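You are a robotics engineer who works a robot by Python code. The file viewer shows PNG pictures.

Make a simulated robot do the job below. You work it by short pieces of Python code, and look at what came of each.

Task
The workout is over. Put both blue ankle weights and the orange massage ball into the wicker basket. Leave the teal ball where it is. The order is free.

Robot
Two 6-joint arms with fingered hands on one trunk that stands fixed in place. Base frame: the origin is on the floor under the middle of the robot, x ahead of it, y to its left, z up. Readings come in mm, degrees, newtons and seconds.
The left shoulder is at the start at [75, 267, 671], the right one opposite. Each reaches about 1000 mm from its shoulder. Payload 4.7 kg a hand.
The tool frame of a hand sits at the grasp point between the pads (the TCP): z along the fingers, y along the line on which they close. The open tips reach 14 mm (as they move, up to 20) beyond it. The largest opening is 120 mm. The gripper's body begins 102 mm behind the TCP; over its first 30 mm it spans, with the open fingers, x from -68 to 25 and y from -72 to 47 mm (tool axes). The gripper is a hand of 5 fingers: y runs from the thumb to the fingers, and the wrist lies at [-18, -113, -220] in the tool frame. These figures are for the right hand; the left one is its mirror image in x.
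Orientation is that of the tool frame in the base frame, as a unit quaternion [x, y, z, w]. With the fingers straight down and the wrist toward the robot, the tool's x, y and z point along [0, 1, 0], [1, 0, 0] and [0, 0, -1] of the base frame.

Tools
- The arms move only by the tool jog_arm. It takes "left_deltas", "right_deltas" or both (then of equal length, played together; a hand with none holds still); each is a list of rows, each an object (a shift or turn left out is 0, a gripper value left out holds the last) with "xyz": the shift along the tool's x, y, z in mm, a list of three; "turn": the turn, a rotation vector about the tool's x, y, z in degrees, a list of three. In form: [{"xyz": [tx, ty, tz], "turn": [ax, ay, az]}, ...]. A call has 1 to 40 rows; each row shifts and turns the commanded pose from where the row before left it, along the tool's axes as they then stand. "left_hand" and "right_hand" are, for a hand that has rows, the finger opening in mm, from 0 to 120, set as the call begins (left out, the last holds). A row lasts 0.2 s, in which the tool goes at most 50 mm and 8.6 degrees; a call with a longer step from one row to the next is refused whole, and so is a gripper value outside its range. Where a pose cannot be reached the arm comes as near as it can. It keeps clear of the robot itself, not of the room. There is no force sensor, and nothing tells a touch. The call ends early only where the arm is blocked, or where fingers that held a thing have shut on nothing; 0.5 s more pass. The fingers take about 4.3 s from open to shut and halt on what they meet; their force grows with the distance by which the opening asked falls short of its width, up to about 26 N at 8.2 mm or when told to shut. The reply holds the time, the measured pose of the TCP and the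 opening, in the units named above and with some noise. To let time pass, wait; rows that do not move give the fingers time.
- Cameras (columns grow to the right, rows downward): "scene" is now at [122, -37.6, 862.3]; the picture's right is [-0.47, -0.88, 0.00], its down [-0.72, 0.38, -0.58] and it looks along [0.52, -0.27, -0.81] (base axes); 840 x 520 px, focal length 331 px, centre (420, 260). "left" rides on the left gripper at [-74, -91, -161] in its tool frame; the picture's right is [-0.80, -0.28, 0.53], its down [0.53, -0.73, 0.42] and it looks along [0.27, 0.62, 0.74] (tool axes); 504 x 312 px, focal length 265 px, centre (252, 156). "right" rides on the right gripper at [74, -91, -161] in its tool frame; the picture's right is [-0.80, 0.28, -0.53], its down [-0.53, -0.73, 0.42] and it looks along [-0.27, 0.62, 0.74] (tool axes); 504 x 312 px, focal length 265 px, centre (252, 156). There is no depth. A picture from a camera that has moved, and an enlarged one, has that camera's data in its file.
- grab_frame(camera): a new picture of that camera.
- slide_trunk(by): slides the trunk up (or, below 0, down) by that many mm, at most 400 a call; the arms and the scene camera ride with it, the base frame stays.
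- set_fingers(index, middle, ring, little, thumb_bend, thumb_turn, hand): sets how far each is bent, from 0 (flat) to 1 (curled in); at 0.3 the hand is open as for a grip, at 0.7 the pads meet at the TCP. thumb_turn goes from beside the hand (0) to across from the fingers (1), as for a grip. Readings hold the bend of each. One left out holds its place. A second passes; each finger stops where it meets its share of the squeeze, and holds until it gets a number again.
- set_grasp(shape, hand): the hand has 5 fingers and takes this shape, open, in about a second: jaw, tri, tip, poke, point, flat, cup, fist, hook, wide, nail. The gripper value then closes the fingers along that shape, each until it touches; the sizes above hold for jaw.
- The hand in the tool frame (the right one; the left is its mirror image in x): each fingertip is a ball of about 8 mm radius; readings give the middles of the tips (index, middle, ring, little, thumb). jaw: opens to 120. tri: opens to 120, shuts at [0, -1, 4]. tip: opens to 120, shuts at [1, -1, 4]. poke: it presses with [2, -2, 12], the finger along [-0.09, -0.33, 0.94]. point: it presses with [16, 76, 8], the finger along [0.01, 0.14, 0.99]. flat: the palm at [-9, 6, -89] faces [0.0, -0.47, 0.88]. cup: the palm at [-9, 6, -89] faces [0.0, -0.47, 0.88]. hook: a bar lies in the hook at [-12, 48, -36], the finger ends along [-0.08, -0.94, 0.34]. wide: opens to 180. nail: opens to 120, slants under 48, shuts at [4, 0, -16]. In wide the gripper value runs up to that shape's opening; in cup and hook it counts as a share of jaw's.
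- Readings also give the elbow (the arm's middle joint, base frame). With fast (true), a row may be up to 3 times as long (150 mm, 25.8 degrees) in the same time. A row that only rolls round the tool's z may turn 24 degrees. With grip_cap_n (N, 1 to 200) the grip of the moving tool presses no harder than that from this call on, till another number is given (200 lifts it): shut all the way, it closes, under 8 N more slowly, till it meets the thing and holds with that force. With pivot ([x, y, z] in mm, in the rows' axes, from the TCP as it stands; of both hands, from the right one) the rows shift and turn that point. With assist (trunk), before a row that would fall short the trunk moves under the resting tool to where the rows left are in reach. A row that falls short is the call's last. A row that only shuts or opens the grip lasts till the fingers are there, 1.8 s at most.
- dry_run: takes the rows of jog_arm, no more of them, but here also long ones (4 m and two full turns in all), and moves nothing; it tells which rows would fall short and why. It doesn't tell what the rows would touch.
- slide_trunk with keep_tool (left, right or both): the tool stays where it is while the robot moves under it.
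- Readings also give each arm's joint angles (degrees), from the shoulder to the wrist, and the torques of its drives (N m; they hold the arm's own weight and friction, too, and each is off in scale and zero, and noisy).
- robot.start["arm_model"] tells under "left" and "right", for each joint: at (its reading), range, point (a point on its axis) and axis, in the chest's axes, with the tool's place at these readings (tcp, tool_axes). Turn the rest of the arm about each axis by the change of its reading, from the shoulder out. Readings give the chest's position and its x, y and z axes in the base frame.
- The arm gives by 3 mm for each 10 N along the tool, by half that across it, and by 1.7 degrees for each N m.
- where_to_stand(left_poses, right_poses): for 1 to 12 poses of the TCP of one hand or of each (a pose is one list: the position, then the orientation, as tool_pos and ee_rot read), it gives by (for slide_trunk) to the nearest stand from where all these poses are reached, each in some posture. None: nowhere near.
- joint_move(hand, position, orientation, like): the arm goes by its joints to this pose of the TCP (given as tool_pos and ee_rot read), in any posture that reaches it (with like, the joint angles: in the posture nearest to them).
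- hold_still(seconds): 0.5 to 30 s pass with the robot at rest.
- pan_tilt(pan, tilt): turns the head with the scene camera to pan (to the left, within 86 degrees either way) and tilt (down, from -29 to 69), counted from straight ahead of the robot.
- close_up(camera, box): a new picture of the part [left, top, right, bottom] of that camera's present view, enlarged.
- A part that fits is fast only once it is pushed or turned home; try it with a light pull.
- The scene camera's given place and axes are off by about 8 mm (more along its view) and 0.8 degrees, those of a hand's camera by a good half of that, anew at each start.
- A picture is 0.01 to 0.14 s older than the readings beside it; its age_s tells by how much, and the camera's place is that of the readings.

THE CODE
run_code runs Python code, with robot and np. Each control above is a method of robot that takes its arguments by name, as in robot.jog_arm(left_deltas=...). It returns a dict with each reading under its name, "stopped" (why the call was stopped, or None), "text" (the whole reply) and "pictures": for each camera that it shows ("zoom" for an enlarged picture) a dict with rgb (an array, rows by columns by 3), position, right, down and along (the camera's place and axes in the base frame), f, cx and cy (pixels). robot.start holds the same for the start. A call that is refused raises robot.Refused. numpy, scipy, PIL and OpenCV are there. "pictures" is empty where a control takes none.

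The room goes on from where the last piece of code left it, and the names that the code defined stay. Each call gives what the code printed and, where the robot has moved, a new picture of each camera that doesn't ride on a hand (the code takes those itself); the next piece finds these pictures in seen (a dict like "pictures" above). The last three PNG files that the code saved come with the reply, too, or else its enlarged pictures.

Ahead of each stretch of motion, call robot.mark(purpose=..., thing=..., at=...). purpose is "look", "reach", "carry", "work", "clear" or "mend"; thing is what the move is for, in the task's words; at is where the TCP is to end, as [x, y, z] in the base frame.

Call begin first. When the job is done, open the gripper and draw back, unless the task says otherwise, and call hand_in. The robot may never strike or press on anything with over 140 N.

Request:
begin()

```text
The code runs in /workdir/runs/start0.
time: 0.0
left_tool_pos: [557.8, 448.6, 336.3]
left_ee_rot: [0.707, 0.707, -0.001, -0.001]
left_opening: 119.7
left_shape: jaw
left_bend: [0.3, 0.3, 0.3, 0.3, 0.3, 0.97]
left_fingertips: [[-6.9, 67.6, 4.8], [13.0, 68.6, 5.4], [32.8, 69.2, -0.3], [52.0, 67.1, -21.7], [-0.4, -69.1, 3.1]]
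left_joint angles: [11.7, 50.7, 0.0, 121.3, 42.7, -86.4, 26.9]
left_joint torques: [14.04, 16.09, -0.56, 5.17, -0.57, 1.38, 0.17]
left_elbow: [177.3, 592.5, 413.6]
right_tool_pos: [432.1, -586.3, 337.7]
right_ee_rot: [0.707, 0.708, 0.001, -0.001]
right_opening: 119.7
right_shape: jaw
right_bend: [0.3, 0.3, 0.3, 0.3, 0.3, 0.97]
right_fingertips: [[7.6, 68.8, 3.9], [-13.0, 68.1, 5.3], [-32.9, 68.8, 0.0], [-50.9, 66.7, -22.4], [0.5, -68.8, 3.3]]
right_joint angles: [-31.9, 99.2, 0.0, 119.8, 51.0, -27.5, 49.5]
right_joint torques: [7.06, 19.32, 1.81, 0.25, -0.59, 0.88, 0.06]
right_elbow: [55.2, -692.8, 731.1]
trunk travel left (down, up): [-147.0, 793.0]
chest position: [1.8, -1.1, 670.0]
chest axes: [[1.0, 0.0, -0.0023], [0.0, 1.0, 0.0006], [0.0023, -0.0006, 1.0]]
head pan, tilt: [-27.9, 54.1]
at 0 s; pictures: scene
```

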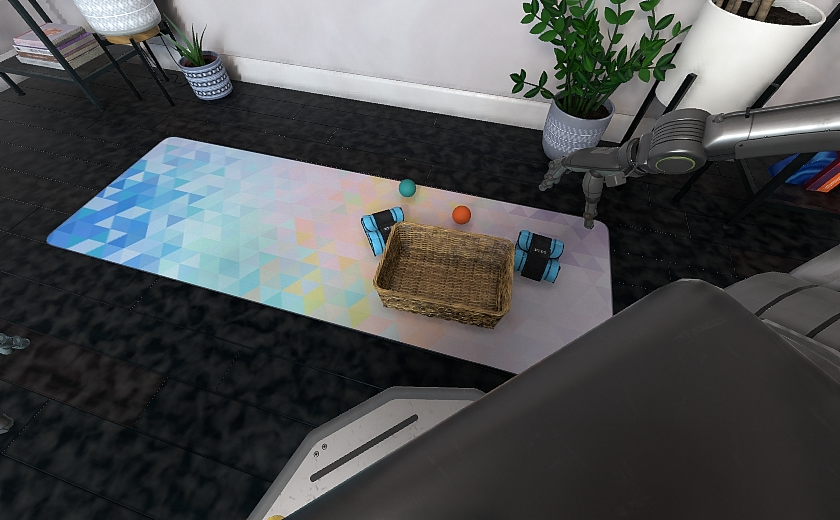

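```python
from PIL import Image
s=robot.start
print(s.keys())
p=s['pictures']['scene']
print({k:v for k,v in p.items() if k!='rgb'})
print(s['arm_model'])
z=robot.close_up(camera='scene',box=[340,160,600,340])
z0=z['pictures']['zoom']
print({k:v for k,v in z0.items() if k!='rgb'}, z0['rgb'].shape)
Image.fromarray(z0['rgb']).save('z0.png')
z=robot.close_up(camera='scene',box=[345,185,445,275]);z1=z['pictures']['zoom'];Image.fromarray(z1['rgb']).save('z1.png')
z=robot.close_up(camera='scene',box=[490,210,590,300]);z2=z['pictures']['zoom'];Image.fromarray(z2['rgb']).save('z2.png')
print({k:v for k,v in z1.items() if k!='rgb'}, z1['rgb'].shape)
```

```text
dict_keys(['stopped', 'text', 'time', 'left_tool_pos', 'left_ee_rot', 'left_opening', 'left_shape', 'left_bend', 'left_fingertips', 'left_joint angles', 'left_joint torques', 'left_elbow', 'right_tool_pos', 'right_ee_rot', 'right_opening', 'right_shape', 'right_bend', 'right_fingertips', 'right_joint angles', 'right_joint torques', 'right_elbow', 'trunk travel left (down, up)', 'chest position', 'chest axes', 'head pan, tilt', 'pictures', 'arm_model'])
{'position': array([122. , -37.6, 862.3]), 'right': array([-4.686e-01, -8.834e-01,  6.000e-04]), 'down': array([-0.717 ,  0.3799, -0.5845]), 'along': array([ 0.5161, -0.2743, -0.8114]), 'f': 331.4, 'cx': 420.0, 'cy': 260.0, 'age_s': 0.037}
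{'left': {'at': [11.69, 50.72, 0.0, 121.35, 42.67, -86.36, 26.87], 'range': [[-66.0, 170.0], [-23.0, 147.0], [0.0, 0.0], [2.0, 144.0], [-164.0, 164.0], [-115.0, 115.0], [-172.0, 172.0]], 'point': [[68.4, 191.6, 0.4], [73.0, 267.1, 0.8], [94.8, 365.5, -78.2], [177.4, 593.3, -256.1], [276.5, 566.5, -219.0], [442.2, 466.5, -110.8], [475.5, 466.5, -154.6]], 'axis': [[0.0007, -0.9555, -0.295], [0.9788, -0.0598, 0.1959], [0.0, 0.0, 0.0], [0.1137, -0.6369, -0.7625], [-0.7474, 0.4509, -0.488], [-0.3601, -0.8921, -0.2728], [-0.6047, 0.0005, 0.7965]], 'slides': [False, False, False, False, False, False, False], 'tcp': [556.5, 448.6, -330.6], 'tool_axes': [[0.0001, 1.0, -0.0005], [1.0, -0.0001, 0.0036], [0.0036, -0.0005, -1.0]]}, 'right': {'at': [-31.89, 99.16, 0.0, 119.81, 50.97, -27.51, 49.5], 'range': [[-66.0, 170.0], [-23.0, 147.0], [0.0, 0.0], [2.0, 144.0], [-164.0, 164.0], [-115.0, 115.0], [-172.0, 172.0]], 'point': [[68.4, -190.9, 0.6], [56.6, -265.5, 3.8], [47.1, -391.1, 26.8], [52.5, -689.3, 64.3], [144.9, -682.7, 6.4], [316.7, -604.7, -110.1], [349.9, -604.6, -153.9]], 'axis': [[-0.0007, -0.9552, 0.296], [-0.8503, 0.1564, 0.5026], [0.0, 0.0, 0.0], [0.5211, 0.1156, 0.8456], [0.7746, 0.352, -0.5255], [0.6065, -0.6488, 0.4595], [0.6042, 0.0005, -0.7968]], 'slides': [False, False, False, False, False, False, False], 'tcp': [430.7, -586.7, -330.0], 'tool_axes': [[-0.0009, 1.0, 0.0], [1.0, 0.0009, 0.003], [0.003, 0.0, -1.0]]}}
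{'position': array([122. , -37.6, 862.3]), 'right': array([-4.686e-01, -8.834e-01,  6.000e-04]), 'down': array([-0.717 ,  0.3799, -0.5845]), 'along': array([ 0.5161, -0.2743, -0.8114]), 'f': 957.4, 'cx': 275.6, 'cy': 288.9, 'age_s': 0.037} (520, 840, 3)
{'position': array([122. , -37.6, 862.3]), 'right': array([-4.686e-01, -8.834e-01,  6.000e-04]), 'down': array([-0.717 ,  0.3799, -0.5845]), 'along': array([ 0.5161, -0.2743, -0.8114]), 'f': 1914.9, 'cx': 564.4, 'cy': 433.3, 'age_s': 0.037} (520, 840, 3)
at 0 s; pictures: z0.png, z1.png, z2.png
```

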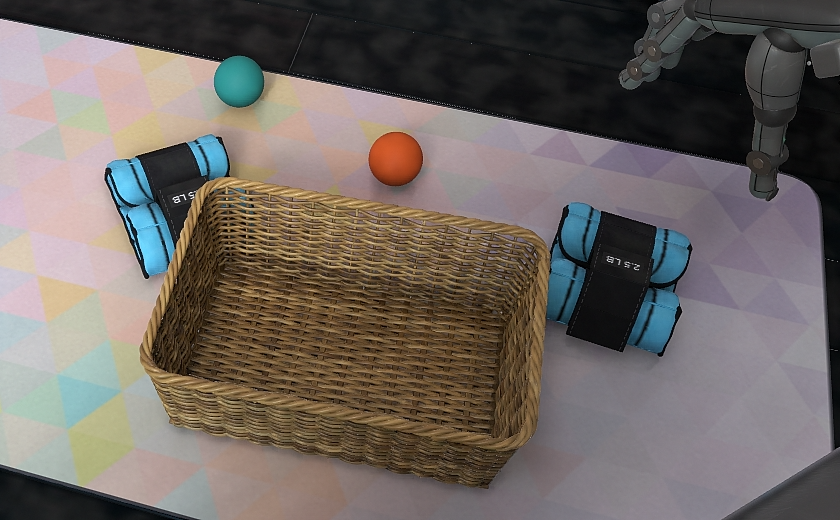

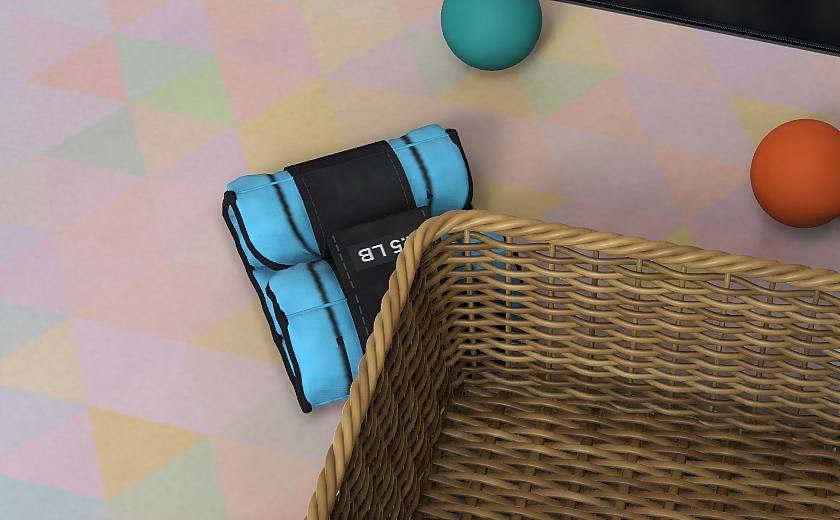

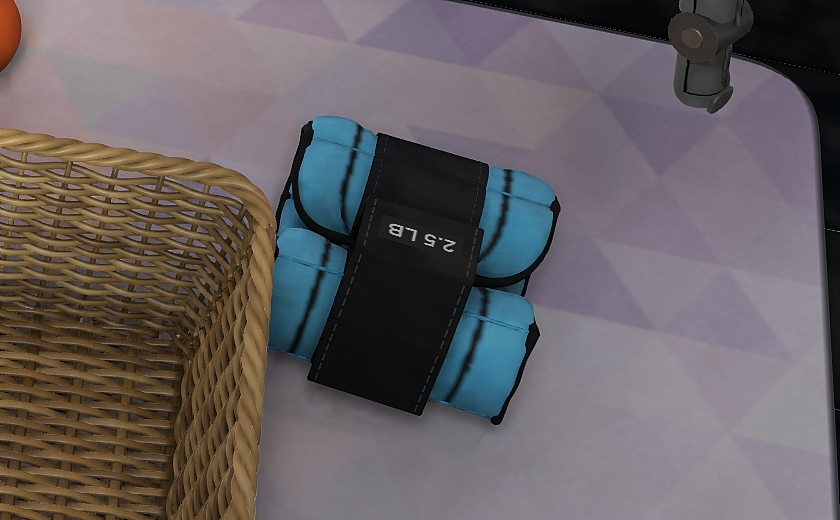

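```python
from scipy.spatial.transform import Rotation as Rot
np.set_printoptions(precision=1,suppress=True)
def ray(p,u,v):
    d=p['along']+p['right']*(u-p['cx'])/p['f']+p['down']*(v-p['cy'])/p['f']
    return np.array(p['position'],float),d/np.linalg.norm(d)
def onz(p,u,v,z):
    o,d=ray(p,u,v); return o+d*(z-o[2])/d[2]
def proj(p,X):
    r=np.array(X,float)-p['position']; a=r@p['along']
    return np.array([p['cx']+p['f']*(r@p['right'])/a,p['cy']+p['f']*(r@p['down'])/a])
def tri(*obs):
    A=np.zeros((3,3));b=np.zeros(3);R=[]
    for p,u,v in obs:
        o,d=ray(p,u,v);M=np.eye(3)-np.outer(d,d);A+=M;b+=M@o;R.append((o,M))
    X=np.linalg.solve(A,b);return X,[round(float(np.linalg.norm(M@(X-o))),1) for o,M in R]
def save(p,n,sc=1):
    im=Image.fromarray(p['rgb'])
    if sc!=1: im=im.resize((int(im.width*sc),int(im.height*sc)),Image.LANCZOS)
    im.save(n)
r0=robot.grab_frame(camera='right')['pictures']['right'];save(r0,'r0.png',2)
l0=robot.grab_frame(camera='left')['pictures']['left'];save(l0,'l0.png',2)
print({k:v for k,v in r0.items() if k!='rgb'})
print('orange',onz(z0,396,158,38),'teal',onz(z0,239,81,38))
for n,(u,v) in dict(a=(170,424),b=(489,487)).items(): print('basket base',onz(z0,u,v,6))
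for zz in (130,160,190):
  print(zz,[onz(z0,u,v,zz) for u,v in [(213,180),(548,235),(530,447),(140,365)]])
print('W2',[onz(z2,u,v,40) for u,v in [(308,122),(558,205),(497,420),(270,350)]])
print('W1',[onz(z1,u,v,40) for u,v in [(226,192),(455,130),(307,410)]])
```

```text
{'position': array([ 342.3, -514.9,  497.8]), 'right': array([ 0.3, -0.8,  0.5]), 'down': array([-0.7, -0.5, -0.4]), 'along': array([ 0.6, -0.3, -0.7]), 'f': 264.7, 'cx': 252.0, 'cy': 156.0, 'age_s': 0.03}
orange [ 747.7 -530.5   38. ] teal [ 952.6 -426.6   38. ]
basket base [ 569.  -155.7    6. ]
basket base [ 363.9 -398.2    6. ]
130 [array([ 739.6, -292.9,  130. ]), array([ 520.1, -552.3,  130. ]), array([ 342.4, -397.6,  130. ]), array([ 570.5, -139.2,  130. ])]
160 [array([ 714.3, -282.5,  160. ]), array([ 503.8, -531.2,  160. ]), array([ 333.4, -382.9,  160. ]), array([ 552.1, -135. ,  160. ])]
190 [array([ 689., -272.,  190.]), array([ 487.5, -510.1,  190. ]), array([ 324.3, -368.1,  190. ]), array([ 533.8, -130.8,  190. ])]
W2 [array([ 593.9, -660.1,   40. ]), array([ 482.2, -743.6,   40. ]), array([ 391.1, -620.8,   40. ]), array([ 479. , -545.7,   40. ])]
W1 [array([ 890.1, -222.7,   40. ]), array([ 872.9, -362.5,   40. ]), array([ 722.9, -201.3,   40. ])]
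at 0 s; pictures: r0.png, l0.png
```

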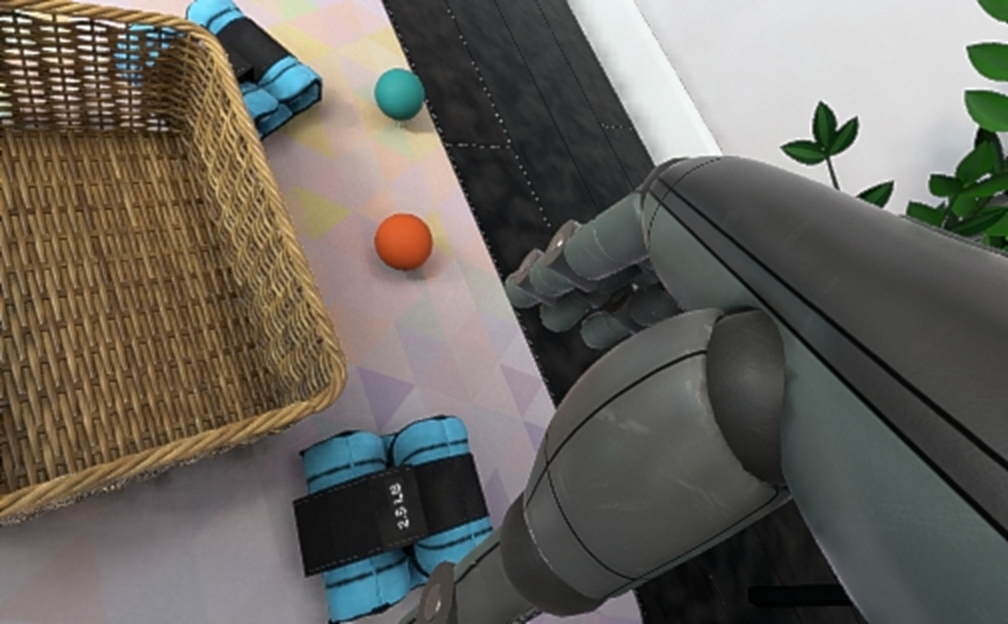

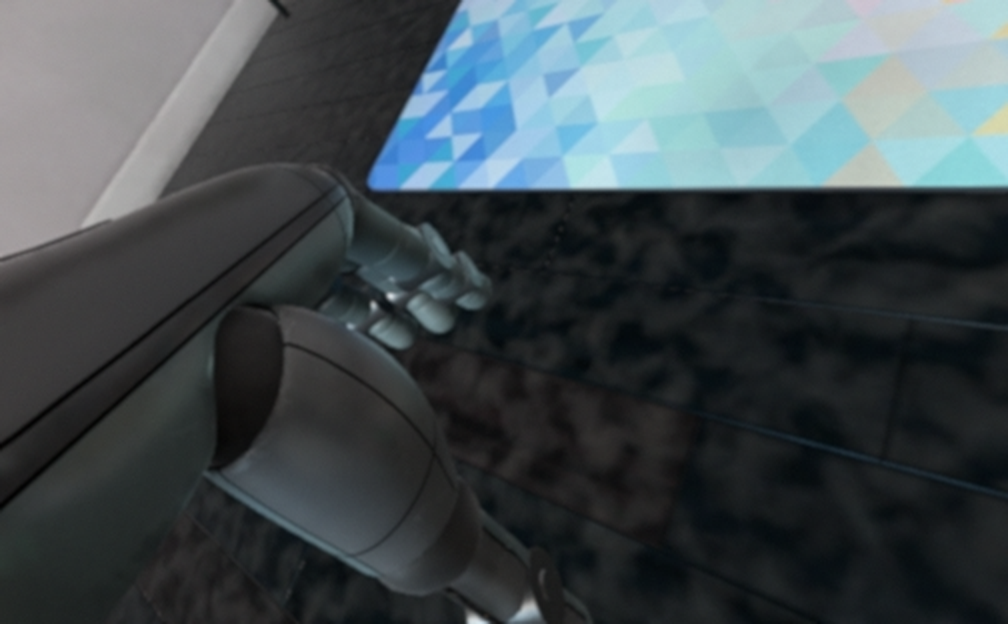

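```python
def cu(cam,box,n):
    z=robot.close_up(camera=cam,box=box)['pictures']['zoom'];save(z,n);print(n,z['rgb'].shape,z['f'],z['cx'],z['cy']);return z
rz2=cu('right',[125,192,275,312],'rz2.png')
rz1=cu('right',[40,0,180,90],'rz1.png')
print('orange',tri((z0,396,158),(r0,403/2,241/2)))
print('teal',tri((z0,239,81),(r0,399/2,94/2)))
save(rz2,'rz2.png',2);save(rz1,'rz1.png',2)
```

```text
rz2.png (312, 504, 3) 688.2 387.2 -93.6
rz1.png (312, 504, 3) 917.6 744.3 540.8
orange (array([ 756.4, -539.7,   18.2]), [5.1, 5.1])
teal (array([ 966.5, -433.2,   19.8]), [3.2, 3.2])
at 0 s; pictures: rz2.png, rz1.png
```

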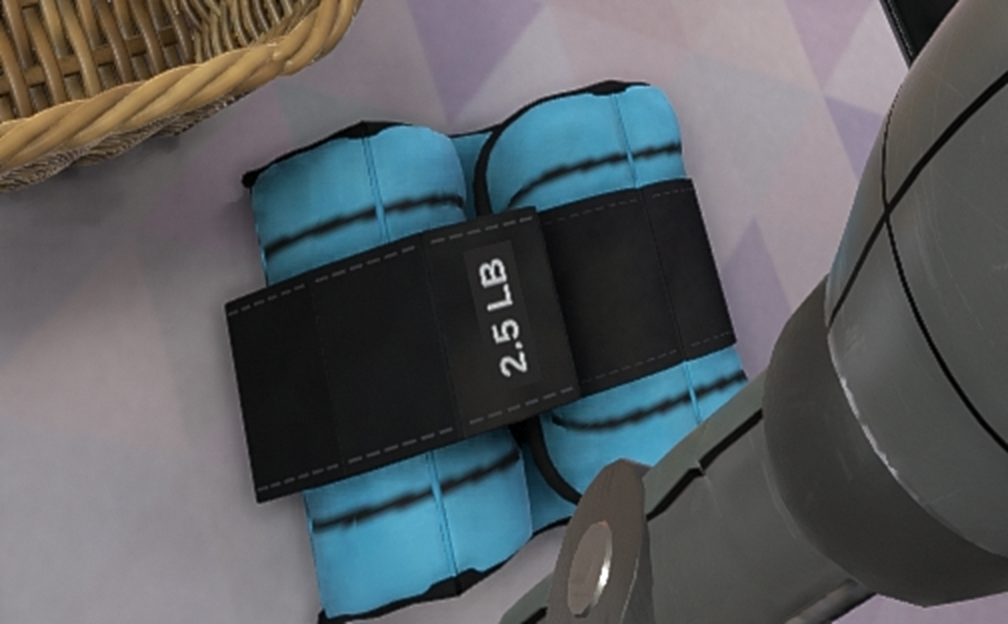

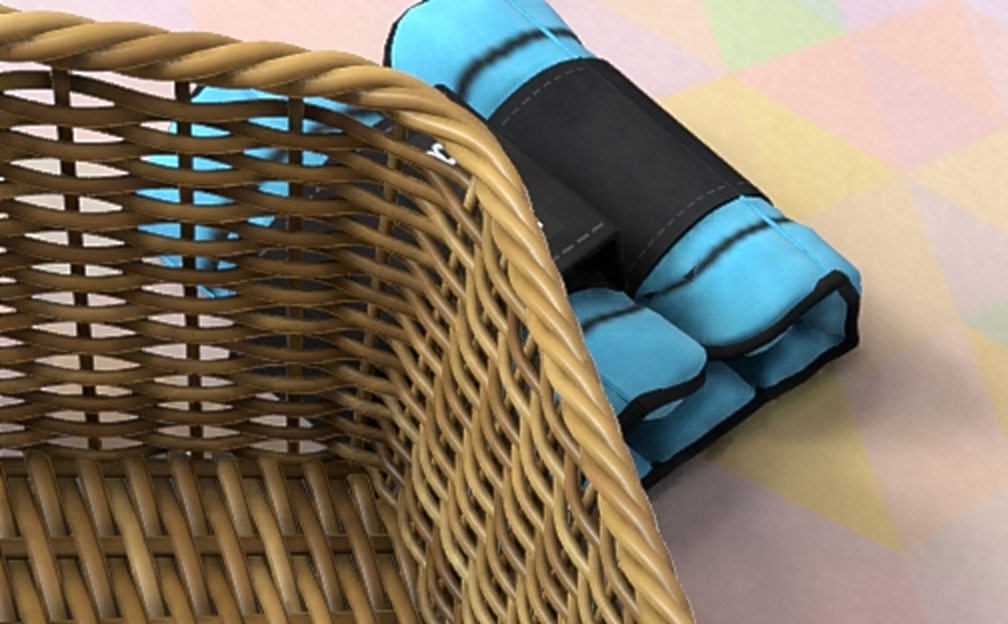

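```python
pairs={'strap nl':((307,379),(226,303)),'strap nr':((421,415),(258,502)),'lab r':((484,229),(580,394)),'far l':((378,133),(692,179)),'far r':((489,165),(735,343)),
'pip nr':((497,421),(323,620)),'pip top nr':((535,330),(460,585)),'pip top fl':((308,125),(612,86)),'B':((394,231),(492,270)),'2':((449,245),(513,365))}
for k,(a,b) in pairs.items(): print(k,tri((z2,*a),(rz2,b[0]/2,b[1]/2)))
# ball size
print('ball ang', 54/z0['f'], 58/2/r0['f'])
for c in (z0,r0):
    print((np.array([752,-535,30])-c['position'])@c['along'])
import cv2
def ortho(p,z,x0=250,x1=1100,y0=-900,y1=-50,res=1.0):
    xs=np.arange(x1,x0,-res);ys=np.arange(y1,y0,-res)
    X,Y=np.meshgrid(xs,ys,indexing='ij');P=np.stack([X,Y,np.full_like(X,z)],-1)-p['position']
    a=P@p['along'];u=p['cx']+p['f']*(P@p['right'])/a;v=p['cy']+p['f']*(P@p['down'])/a
    im=cv2.remap(p['rgb'],(u-0.5).astype(np.float32),(v-0.5).astype(np.float32),cv2.INTER_CUBIC)
    im=np.ascontiguousarray(im)
    st=100 if (x1-x0)>400 else 50
    for x in range(int(np.ceil(x0/st))*st,x1,st):
        r=int((x1-x)/res);cv2.line(im,(0,r),(im.shape[1],r),(255,255,0),1);cv2.putText(im,str(x),(2,r-2),0,0.45,(255,0,0),1)
    for y in range(int(np.ceil(y0/st))*st,y1,st):
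        c=int((y1-y)/res);cv2.line(im,(c,0),(c,im.shape[0]),(255,255,0),1);cv2.putText(im,str(y),(c+2,12),0,0.45,(255,0,0),1)
    return im
Image.fromarray(ortho(z0,5)).save('o1.png');Image.fromarray(ortho(r0,5)).save('o2.png')
```

```text
strap nl (array([ 459.5, -571.5,   10.8]), [8.1, 8.1])
strap nr (array([ 411.6, -607.3,   17.6]), [8.4, 8.4])
lab r (array([ 466.2, -673.4,   72. ]), [8.1, 8.1])
far l (array([ 575.2, -711.1,   12.4]), [7.9, 7.9])
far r (array([ 519.9, -742.1,   26.7]), [8.3, 8.3])
pip nr (array([ 390.2, -640. ,   18.7]), [8.6, 8.6])
pip top nr (array([ 407. , -659.7,   66.4]), [9.0, 9.0])
pip top fl (array([ 580.9, -656.7,   40.7]), [9.6, 9.6])
B (array([ 489.2, -633.5,   67.1]), [7.8, 7.8])
2 (array([ 465.2, -648.9,   73.8]), [8.6, 8.6])
ball ang 0.05640275746814289 0.1095579901775595
1136.90804
604.93685
at 0 s; pictures: o1.png, o2.png
```

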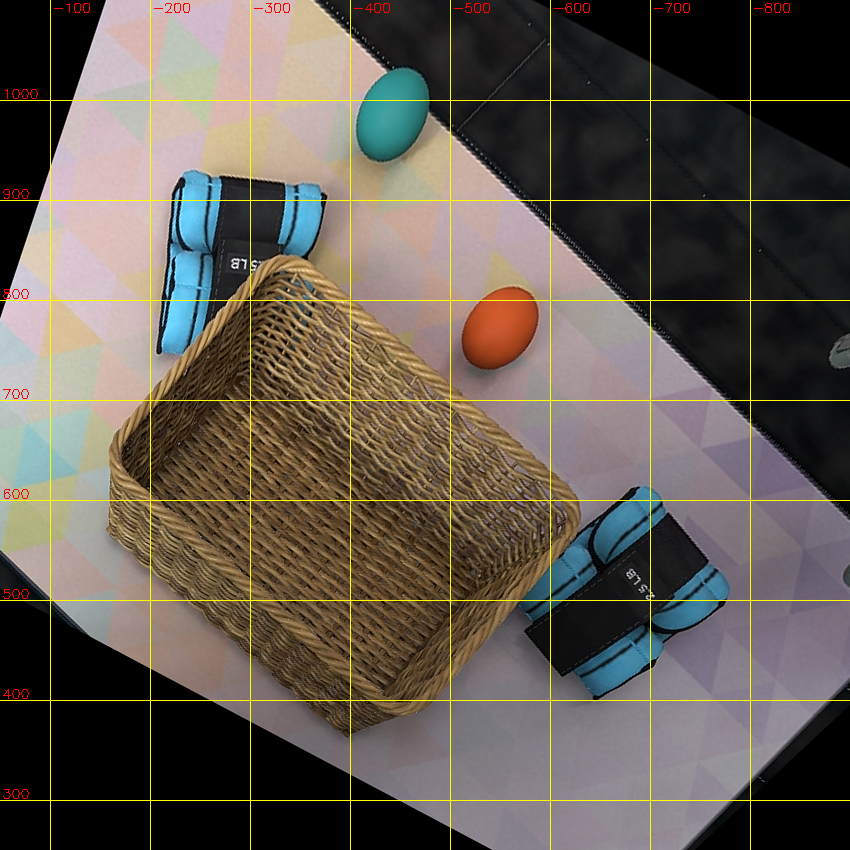

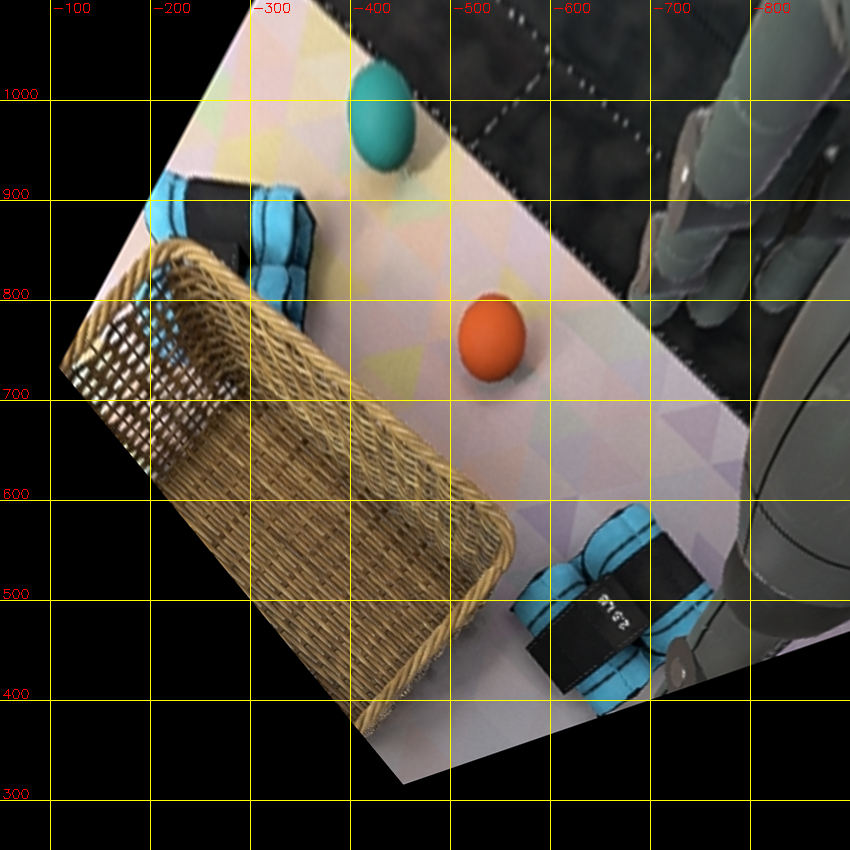

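```python
def pose(st,h='right'): return np.array(st[h+'_tool_pos'],float),Rot.from_quat(st[h+'_ee_rot'])
def tips(st,h='right'):
    P,R=pose(st,h);return P+R.apply(np.array(st[h+'_fingertips'],float))
def draw(p,pts,n,sc=1,rad=8):
    im=np.ascontiguousarray(cv2.resize(p['rgb'],None,fx=sc,fy=sc,interpolation=cv2.INTER_CUBIC))
    im=(255*(im/255.)**0.7).astype(np.uint8)
    for X in pts:
        uv=proj(p,X)*sc;a=(X-p['position'])@p['along']
        cv2.circle(im,(int(uv[0]),int(uv[1])),max(1,int(rad*p['f']*sc/a)),(255,0,0),1);cv2.circle(im,(int(uv[0]),int(uv[1])),1,(255,0,0),1)
        print(uv,end=' ')
    print()
    Image.fromarray(im).save(n)
zh=robot.close_up(camera='scene',box=[510,145,650,235])['pictures']['zoom']
draw(zh,tips(s),'a.png')
draw(r0,tips(s),'b.png',2)
zl=robot.close_up(camera='scene',box=[0,320,140,450])['pictures']['zoom']
draw(zl,tips(s,'left'),'c.png')
```

```text
[239.1 247.4] [278.4 234.9] [319.2 208.4] [376.8 153.9] [505.7 466.3] 
[526.5 283.6] [560.  310.7] [600.7 327.7] [664.8 332.5] [425.6 630.4] 
[116.2  71.8] [60.5 91.5] [-11.7 106.6] [-129.3  112.8] [ 36.9 390.6]
at 0 s; pictures: a.png, b.png, c.png
```

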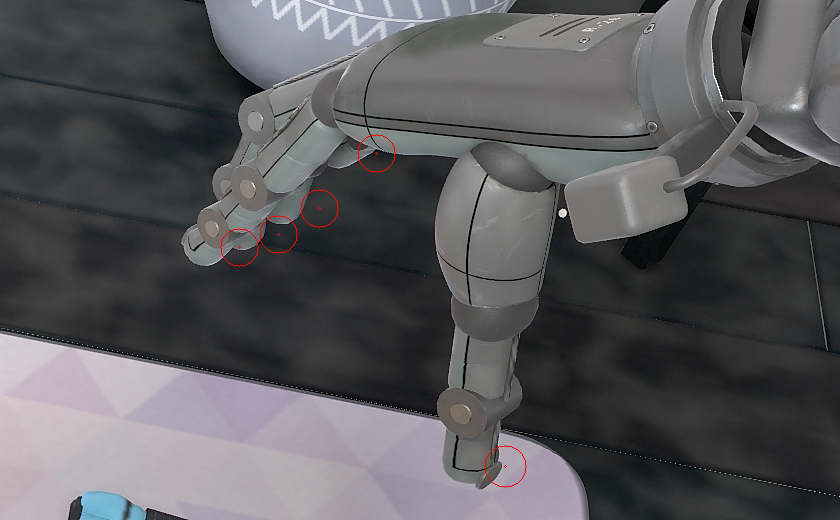

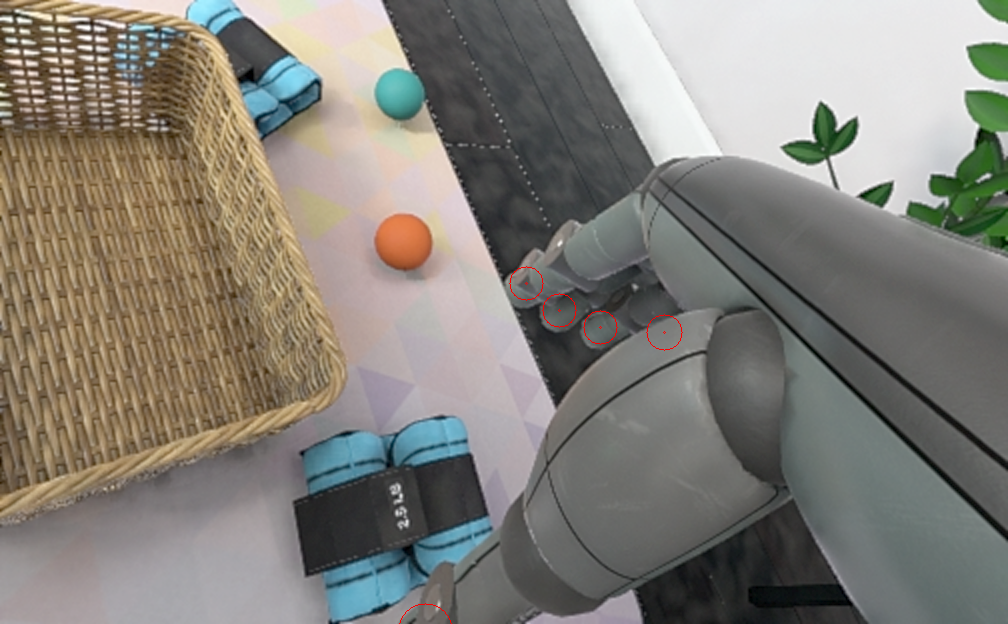

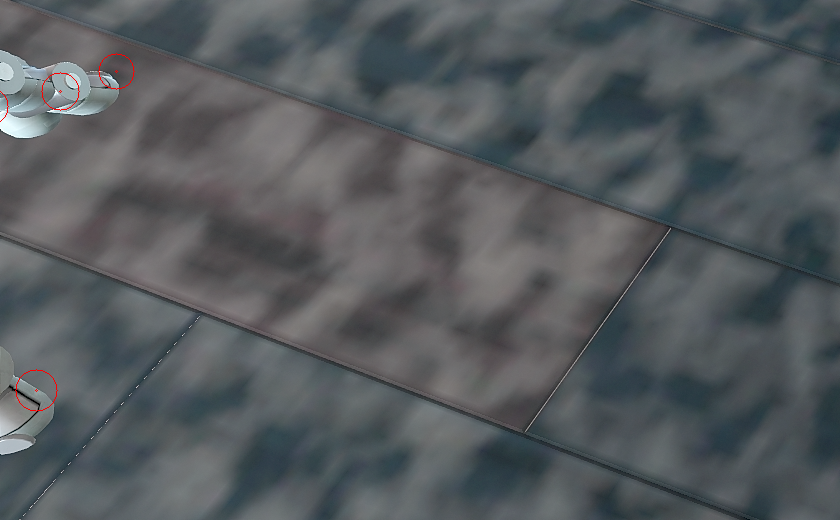

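```python
from scipy.optimize import least_squares
def corr(p,c):
    q=dict(p);B=np.stack([p['right'],p['down'],p['along']],1)
    q['position']=p['position']+B@c[:3];B2=B@Rot.from_rotvec(np.radians(c[3:6])).as_matrix()
    q['right'],q['down'],q['along']=B2.T;return q
T=tips(s);TL=tips(s,'left')
known=[(zh,T[0],(203,245),1.5),(zh,T[1],(241,230),2),(zh,T[2],(282,203),2),(zh,T[4],(470,461),2),(zl,TL[0],(92,92),3),(zl,TL[4],(27,410),4)]
knownr=[(r0,T[0],(525/2,287/2),1),(r0,T[1],(559/2,314/2),1),(r0,T[2],(599/2,330/2),1)]
PP=[((z2,*a),(rz2,b[0]/2,b[1]/2),None) for a,b in pairs.values()]+[((z0,396,158.5),(r0,403.5/2,241/2),37),((z0,239,81.5),(r0,399/2,94/2),37),((z1,455,130),(rz1,848/2,277/2),None),((z1,386,141),(rz1,757/2,194/2),None),((z1,285,168),(rz1,597/2,58/2),None),((z1,429,206),(rz1,617/2,232/2),None)]
def res(x):
    cs,cr=x[:6],x[6:];r=list(cs/np.array([6,6,10,.7,.7,.7]))+list(cr/np.array([3,3,5,.4,.4,.4]))
    for L,c in((known,cs),(knownr,cr)):
      for p,X,uv,sg in L:
        q=corr(p,c);a=(X-q['position'])@q['along'];r+=list((proj(q,X)-uv)*a/q['f']/sg)
    for a,b,zz in PP:
        qa,qb=corr(a[0],cs),corr(b[0],cr);o1,d1=ray(qa,*a[1:]);o2,d2=ray(qb,*b[1:]);n=np.cross(d1,d2);n/=np.linalg.norm(n)
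        r.append((o1-o2)@n/1.5)
        if zz: r.append((tri((qa,*a[1:]),(qb,*b[1:]))[0][2]-zz)/3)
    return np.array(r)
sol=least_squares(res,np.zeros(12));cs,cr=sol.x[:6],sol.x[6:];print(np.round(sol.x,2).tolist(),sol.fun)
for a,b,zz in PP: print(a[1:],tri((corr(a[0],cs),*a[1:]),(corr(b[0],cr),*b[1:])))
Z0=corr(z0,cs);R0=corr(r0,cr)
a=ortho(Z0,5);b=ortho(R0,5);Image.fromarray(a//2+b//2).save('o1.png')
a=ortho(Z0,160);b=ortho(R0,160);Image.fromarray(a//2+b//2).save('o2.png')
```

```text
[3.49, -4.34, -3.94, -0.35, 0.52, 0.53, -0.33, -1.78, 2.82, -0.1, 0.34, 0.08] [ 0.6 -0.7 -0.4 -0.5  0.7  0.8 -0.1 -0.6  0.6 -0.2  0.9  0.2  0.3 -0.6
  0.4 -0.   0.2  0.  -0.5 -0.3  0.5 -0.4 -0.6 -0.  -0.3 -0.3 -0.4 -0.2
  0.1  0.3 -0.1 -0.2 -0.6 -0.3 -0.8 -0.1  0.4  2.8 -0.4  0.3 -0.4  0.5
 -0.3  0.2 -1.1  0.5  0.9 -0. ]
(307, 379) (array([ 453.9, -575.2,   16.1]), [0.1, 0.1])
(421, 415) (array([ 407.3, -612.4,   17.6]), [0.1, 0.1])
(484, 229) (array([ 459.4, -675.3,   78.4]), [0.5, 0.5])
(378, 133) (array([ 559.7, -705.2,   33.4]), [0.2, 0.2])
(489, 165) (array([ 509.8, -740.6,   38.1]), [0.6, 0.6])
(497, 421) (array([ 386.4, -646.7,   14.8]), [0.1, 0.1])
(535, 330) (array([ 403. , -666.2,   63.8]), [0.3, 0.3])
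(308, 125) (array([ 565.7, -652.9,   60.7]), [2.1, 2.1])
(394, 231) (array([ 480.8, -634. ,   77.7]), [0.3, 0.3])
(449, 245) (array([ 458.3, -650.8,   80.7]), [0.2, 0.2])
(396, 158.5) (array([ 736. , -541.4,   38.4]), [0.3, 0.3])
(239, 81.5) (array([ 941.8, -439.8,   37.5]), [0.2, 0.2])
(455, 130) (array([ 849.7, -368.7,   56.6]), [0.8, 0.8])
(386, 141) (array([ 863.5, -330.4,   52.1]), [0.4, 0.4])
(285, 168) (array([ 871.8, -269.6,   52. ]), [0.6, 0.6])
(429, 206) (array([ 789.1, -322.8,   72.5]), [0.0, 0.0])
at 0 s; pictures: o1.png, o2.png
```

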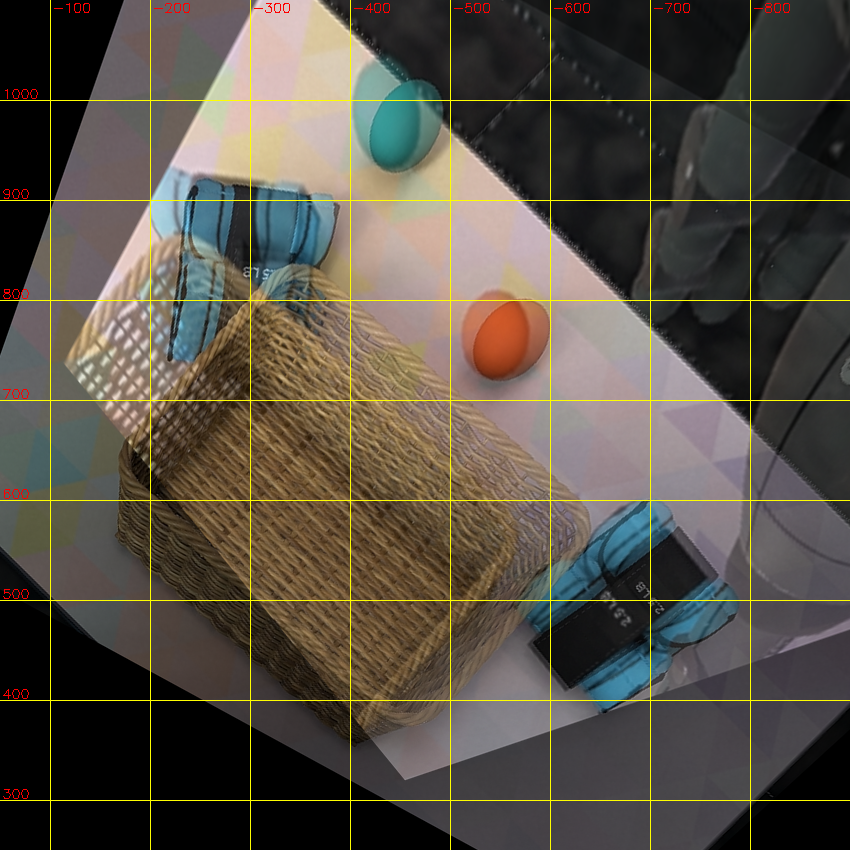

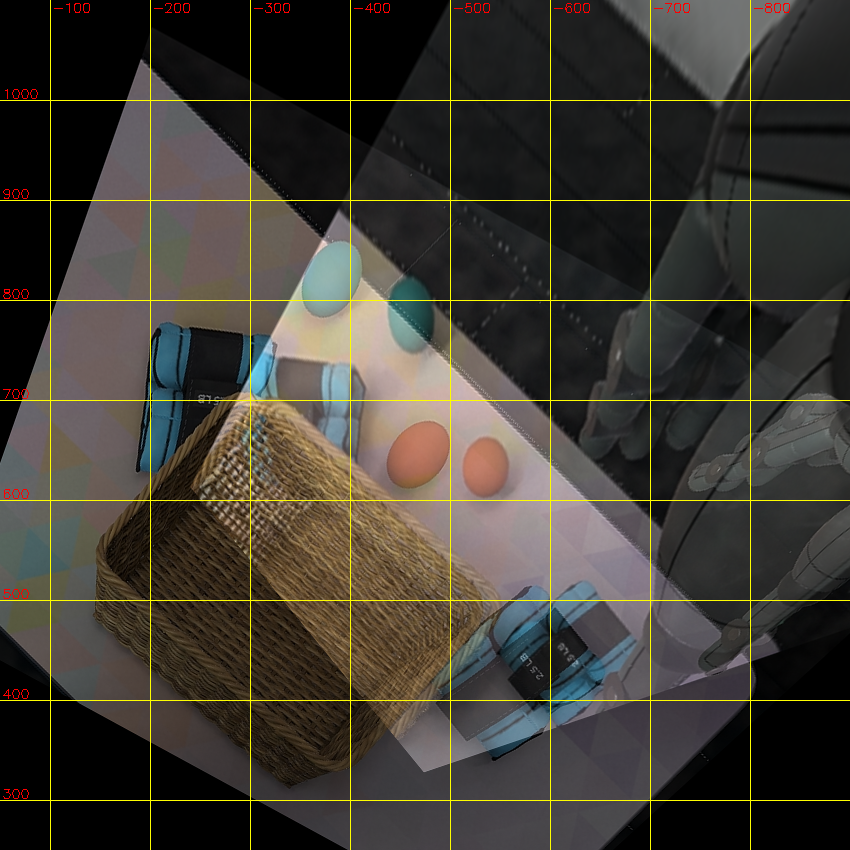

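```python
Z1,Z2,RZ1,RZ2=corr(z1,cs),corr(z2,cs),corr(rz1,cr),corr(rz2,cr)
Image.fromarray(np.hstack([ortho(Z2,55,350,620,-810,-520,.5),ortho(RZ2,55,350,620,-810,-520,.5)])).save('a.png')
Image.fromarray(np.hstack([ortho(Z1,55,660,930,-430,-160,.5),ortho(RZ1,55,660,930,-430,-160,.5)])).save('b.png')
Image.fromarray(np.hstack([ortho(Z0,160,280,780,-600,-100,.8),ortho(R0,160,280,780,-600,-100,.8)])).save('c.png')
```

```text
at 0 s; pictures: a.png, b.png, c.png
```

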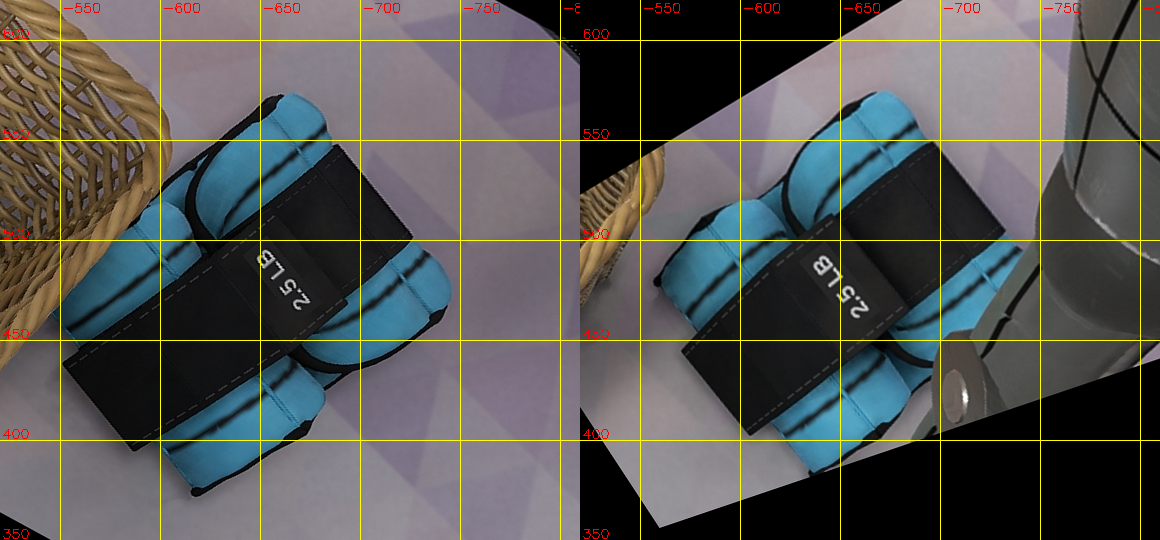

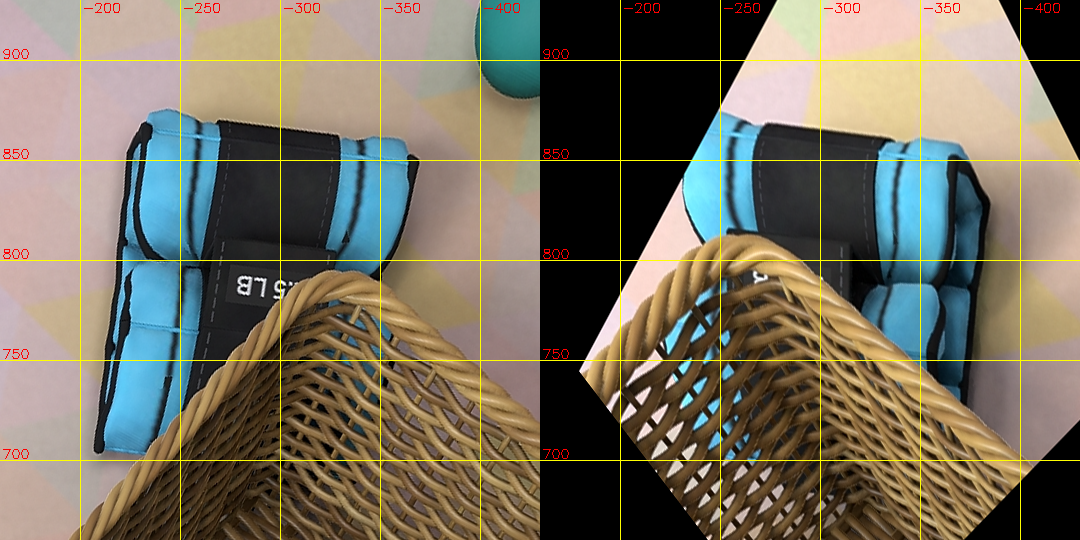

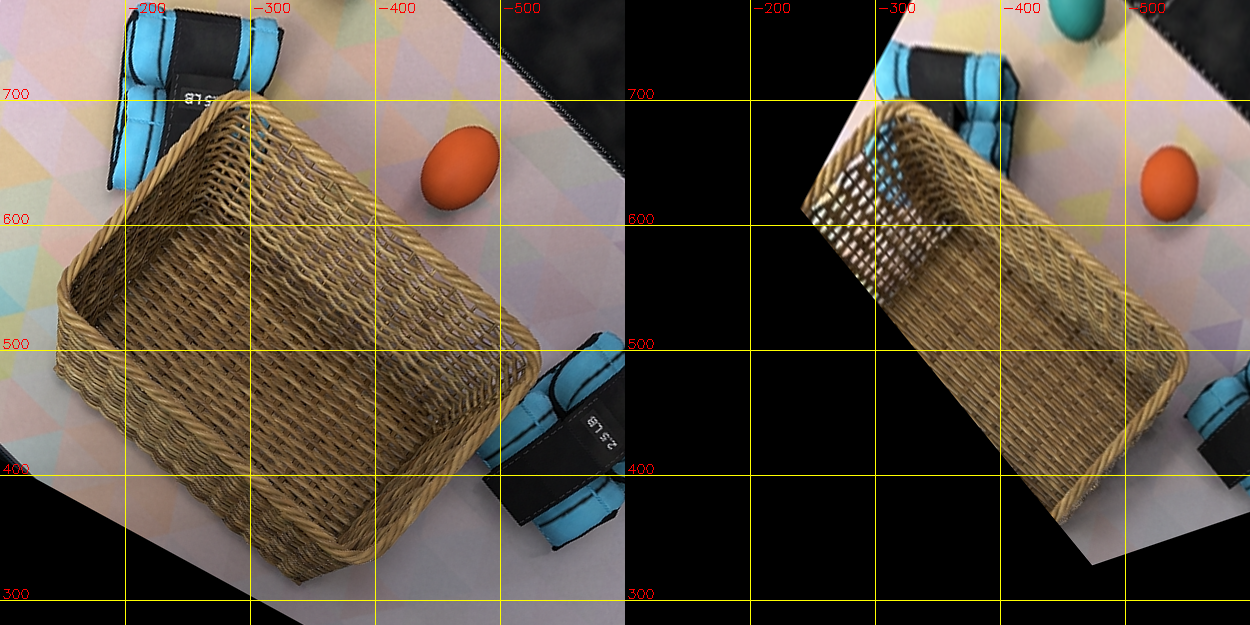

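```python
zb=robot.close_up(camera='scene',box=[365,215,525,335])['pictures']['zoom'];ZB=corr(zb,cs)
rb=robot.close_up(camera='right',box=[0,0,190,265])['pictures']['zoom'];RB=corr(rb,cr)
def ortho2(p,z,c,ang,L=230,W=170,res=.6,g=50):
    u=np.array([np.cos(np.radians(ang)),np.sin(np.radians(ang)),0]);w=np.array([-u[1],u[0],0])
    us=np.arange(-L,L,res);ws=np.arange(W,-W,-res)
    Wg,U=np.meshgrid(ws,us,indexing='ij');P=np.array([c[0],c[1],z])+U[...,None]*u+Wg[...,None]*w-p['position']
    a=P@p['along'];uu=p['cx']+p['f']*(P@p['right'])/a;vv=p['cy']+p['f']*(P@p['down'])/a
    im=cv2.remap(p['rgb'],(uu-0.5).astype(np.float32),(vv-0.5).astype(np.float32),cv2.INTER_CUBIC)
    im=np.ascontiguousarray((255*(im/255.)**0.75).astype(np.uint8))
    for k in range(-(W//g)*g,W+1,g):
        r=int((W-k)/res);cv2.line(im,(0,r),(im.shape[1],r),(0,255,0),1);cv2.putText(im,str(k),(2,r-2),0,0.45,(255,0,0),1)
    for k in range(-(L//g)*g,L+1,g):
        cc=int((L+k)/res);cv2.line(im,(cc,0),(cc,im.shape[0]),(0,255,0),1);cv2.putText(im,str(k),(cc+2,12),0,0.45,(255,0,0),1)
    return im
BC=np.array([535,-352.]);BA=-130.5
Image.fromarray(np.hstack([ortho2(ZB,130,BC,BA),ortho2(R0,130,BC,BA)])).save('a.png')
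Image.fromarray(np.hstack([ortho2(ZB,14,BC,BA),ortho2(R0,14,BC,BA)])).save('b.png')
save(zb,'c.png',1.5)
```

```text
at 0 s; pictures: a.png, b.png, c.png
```

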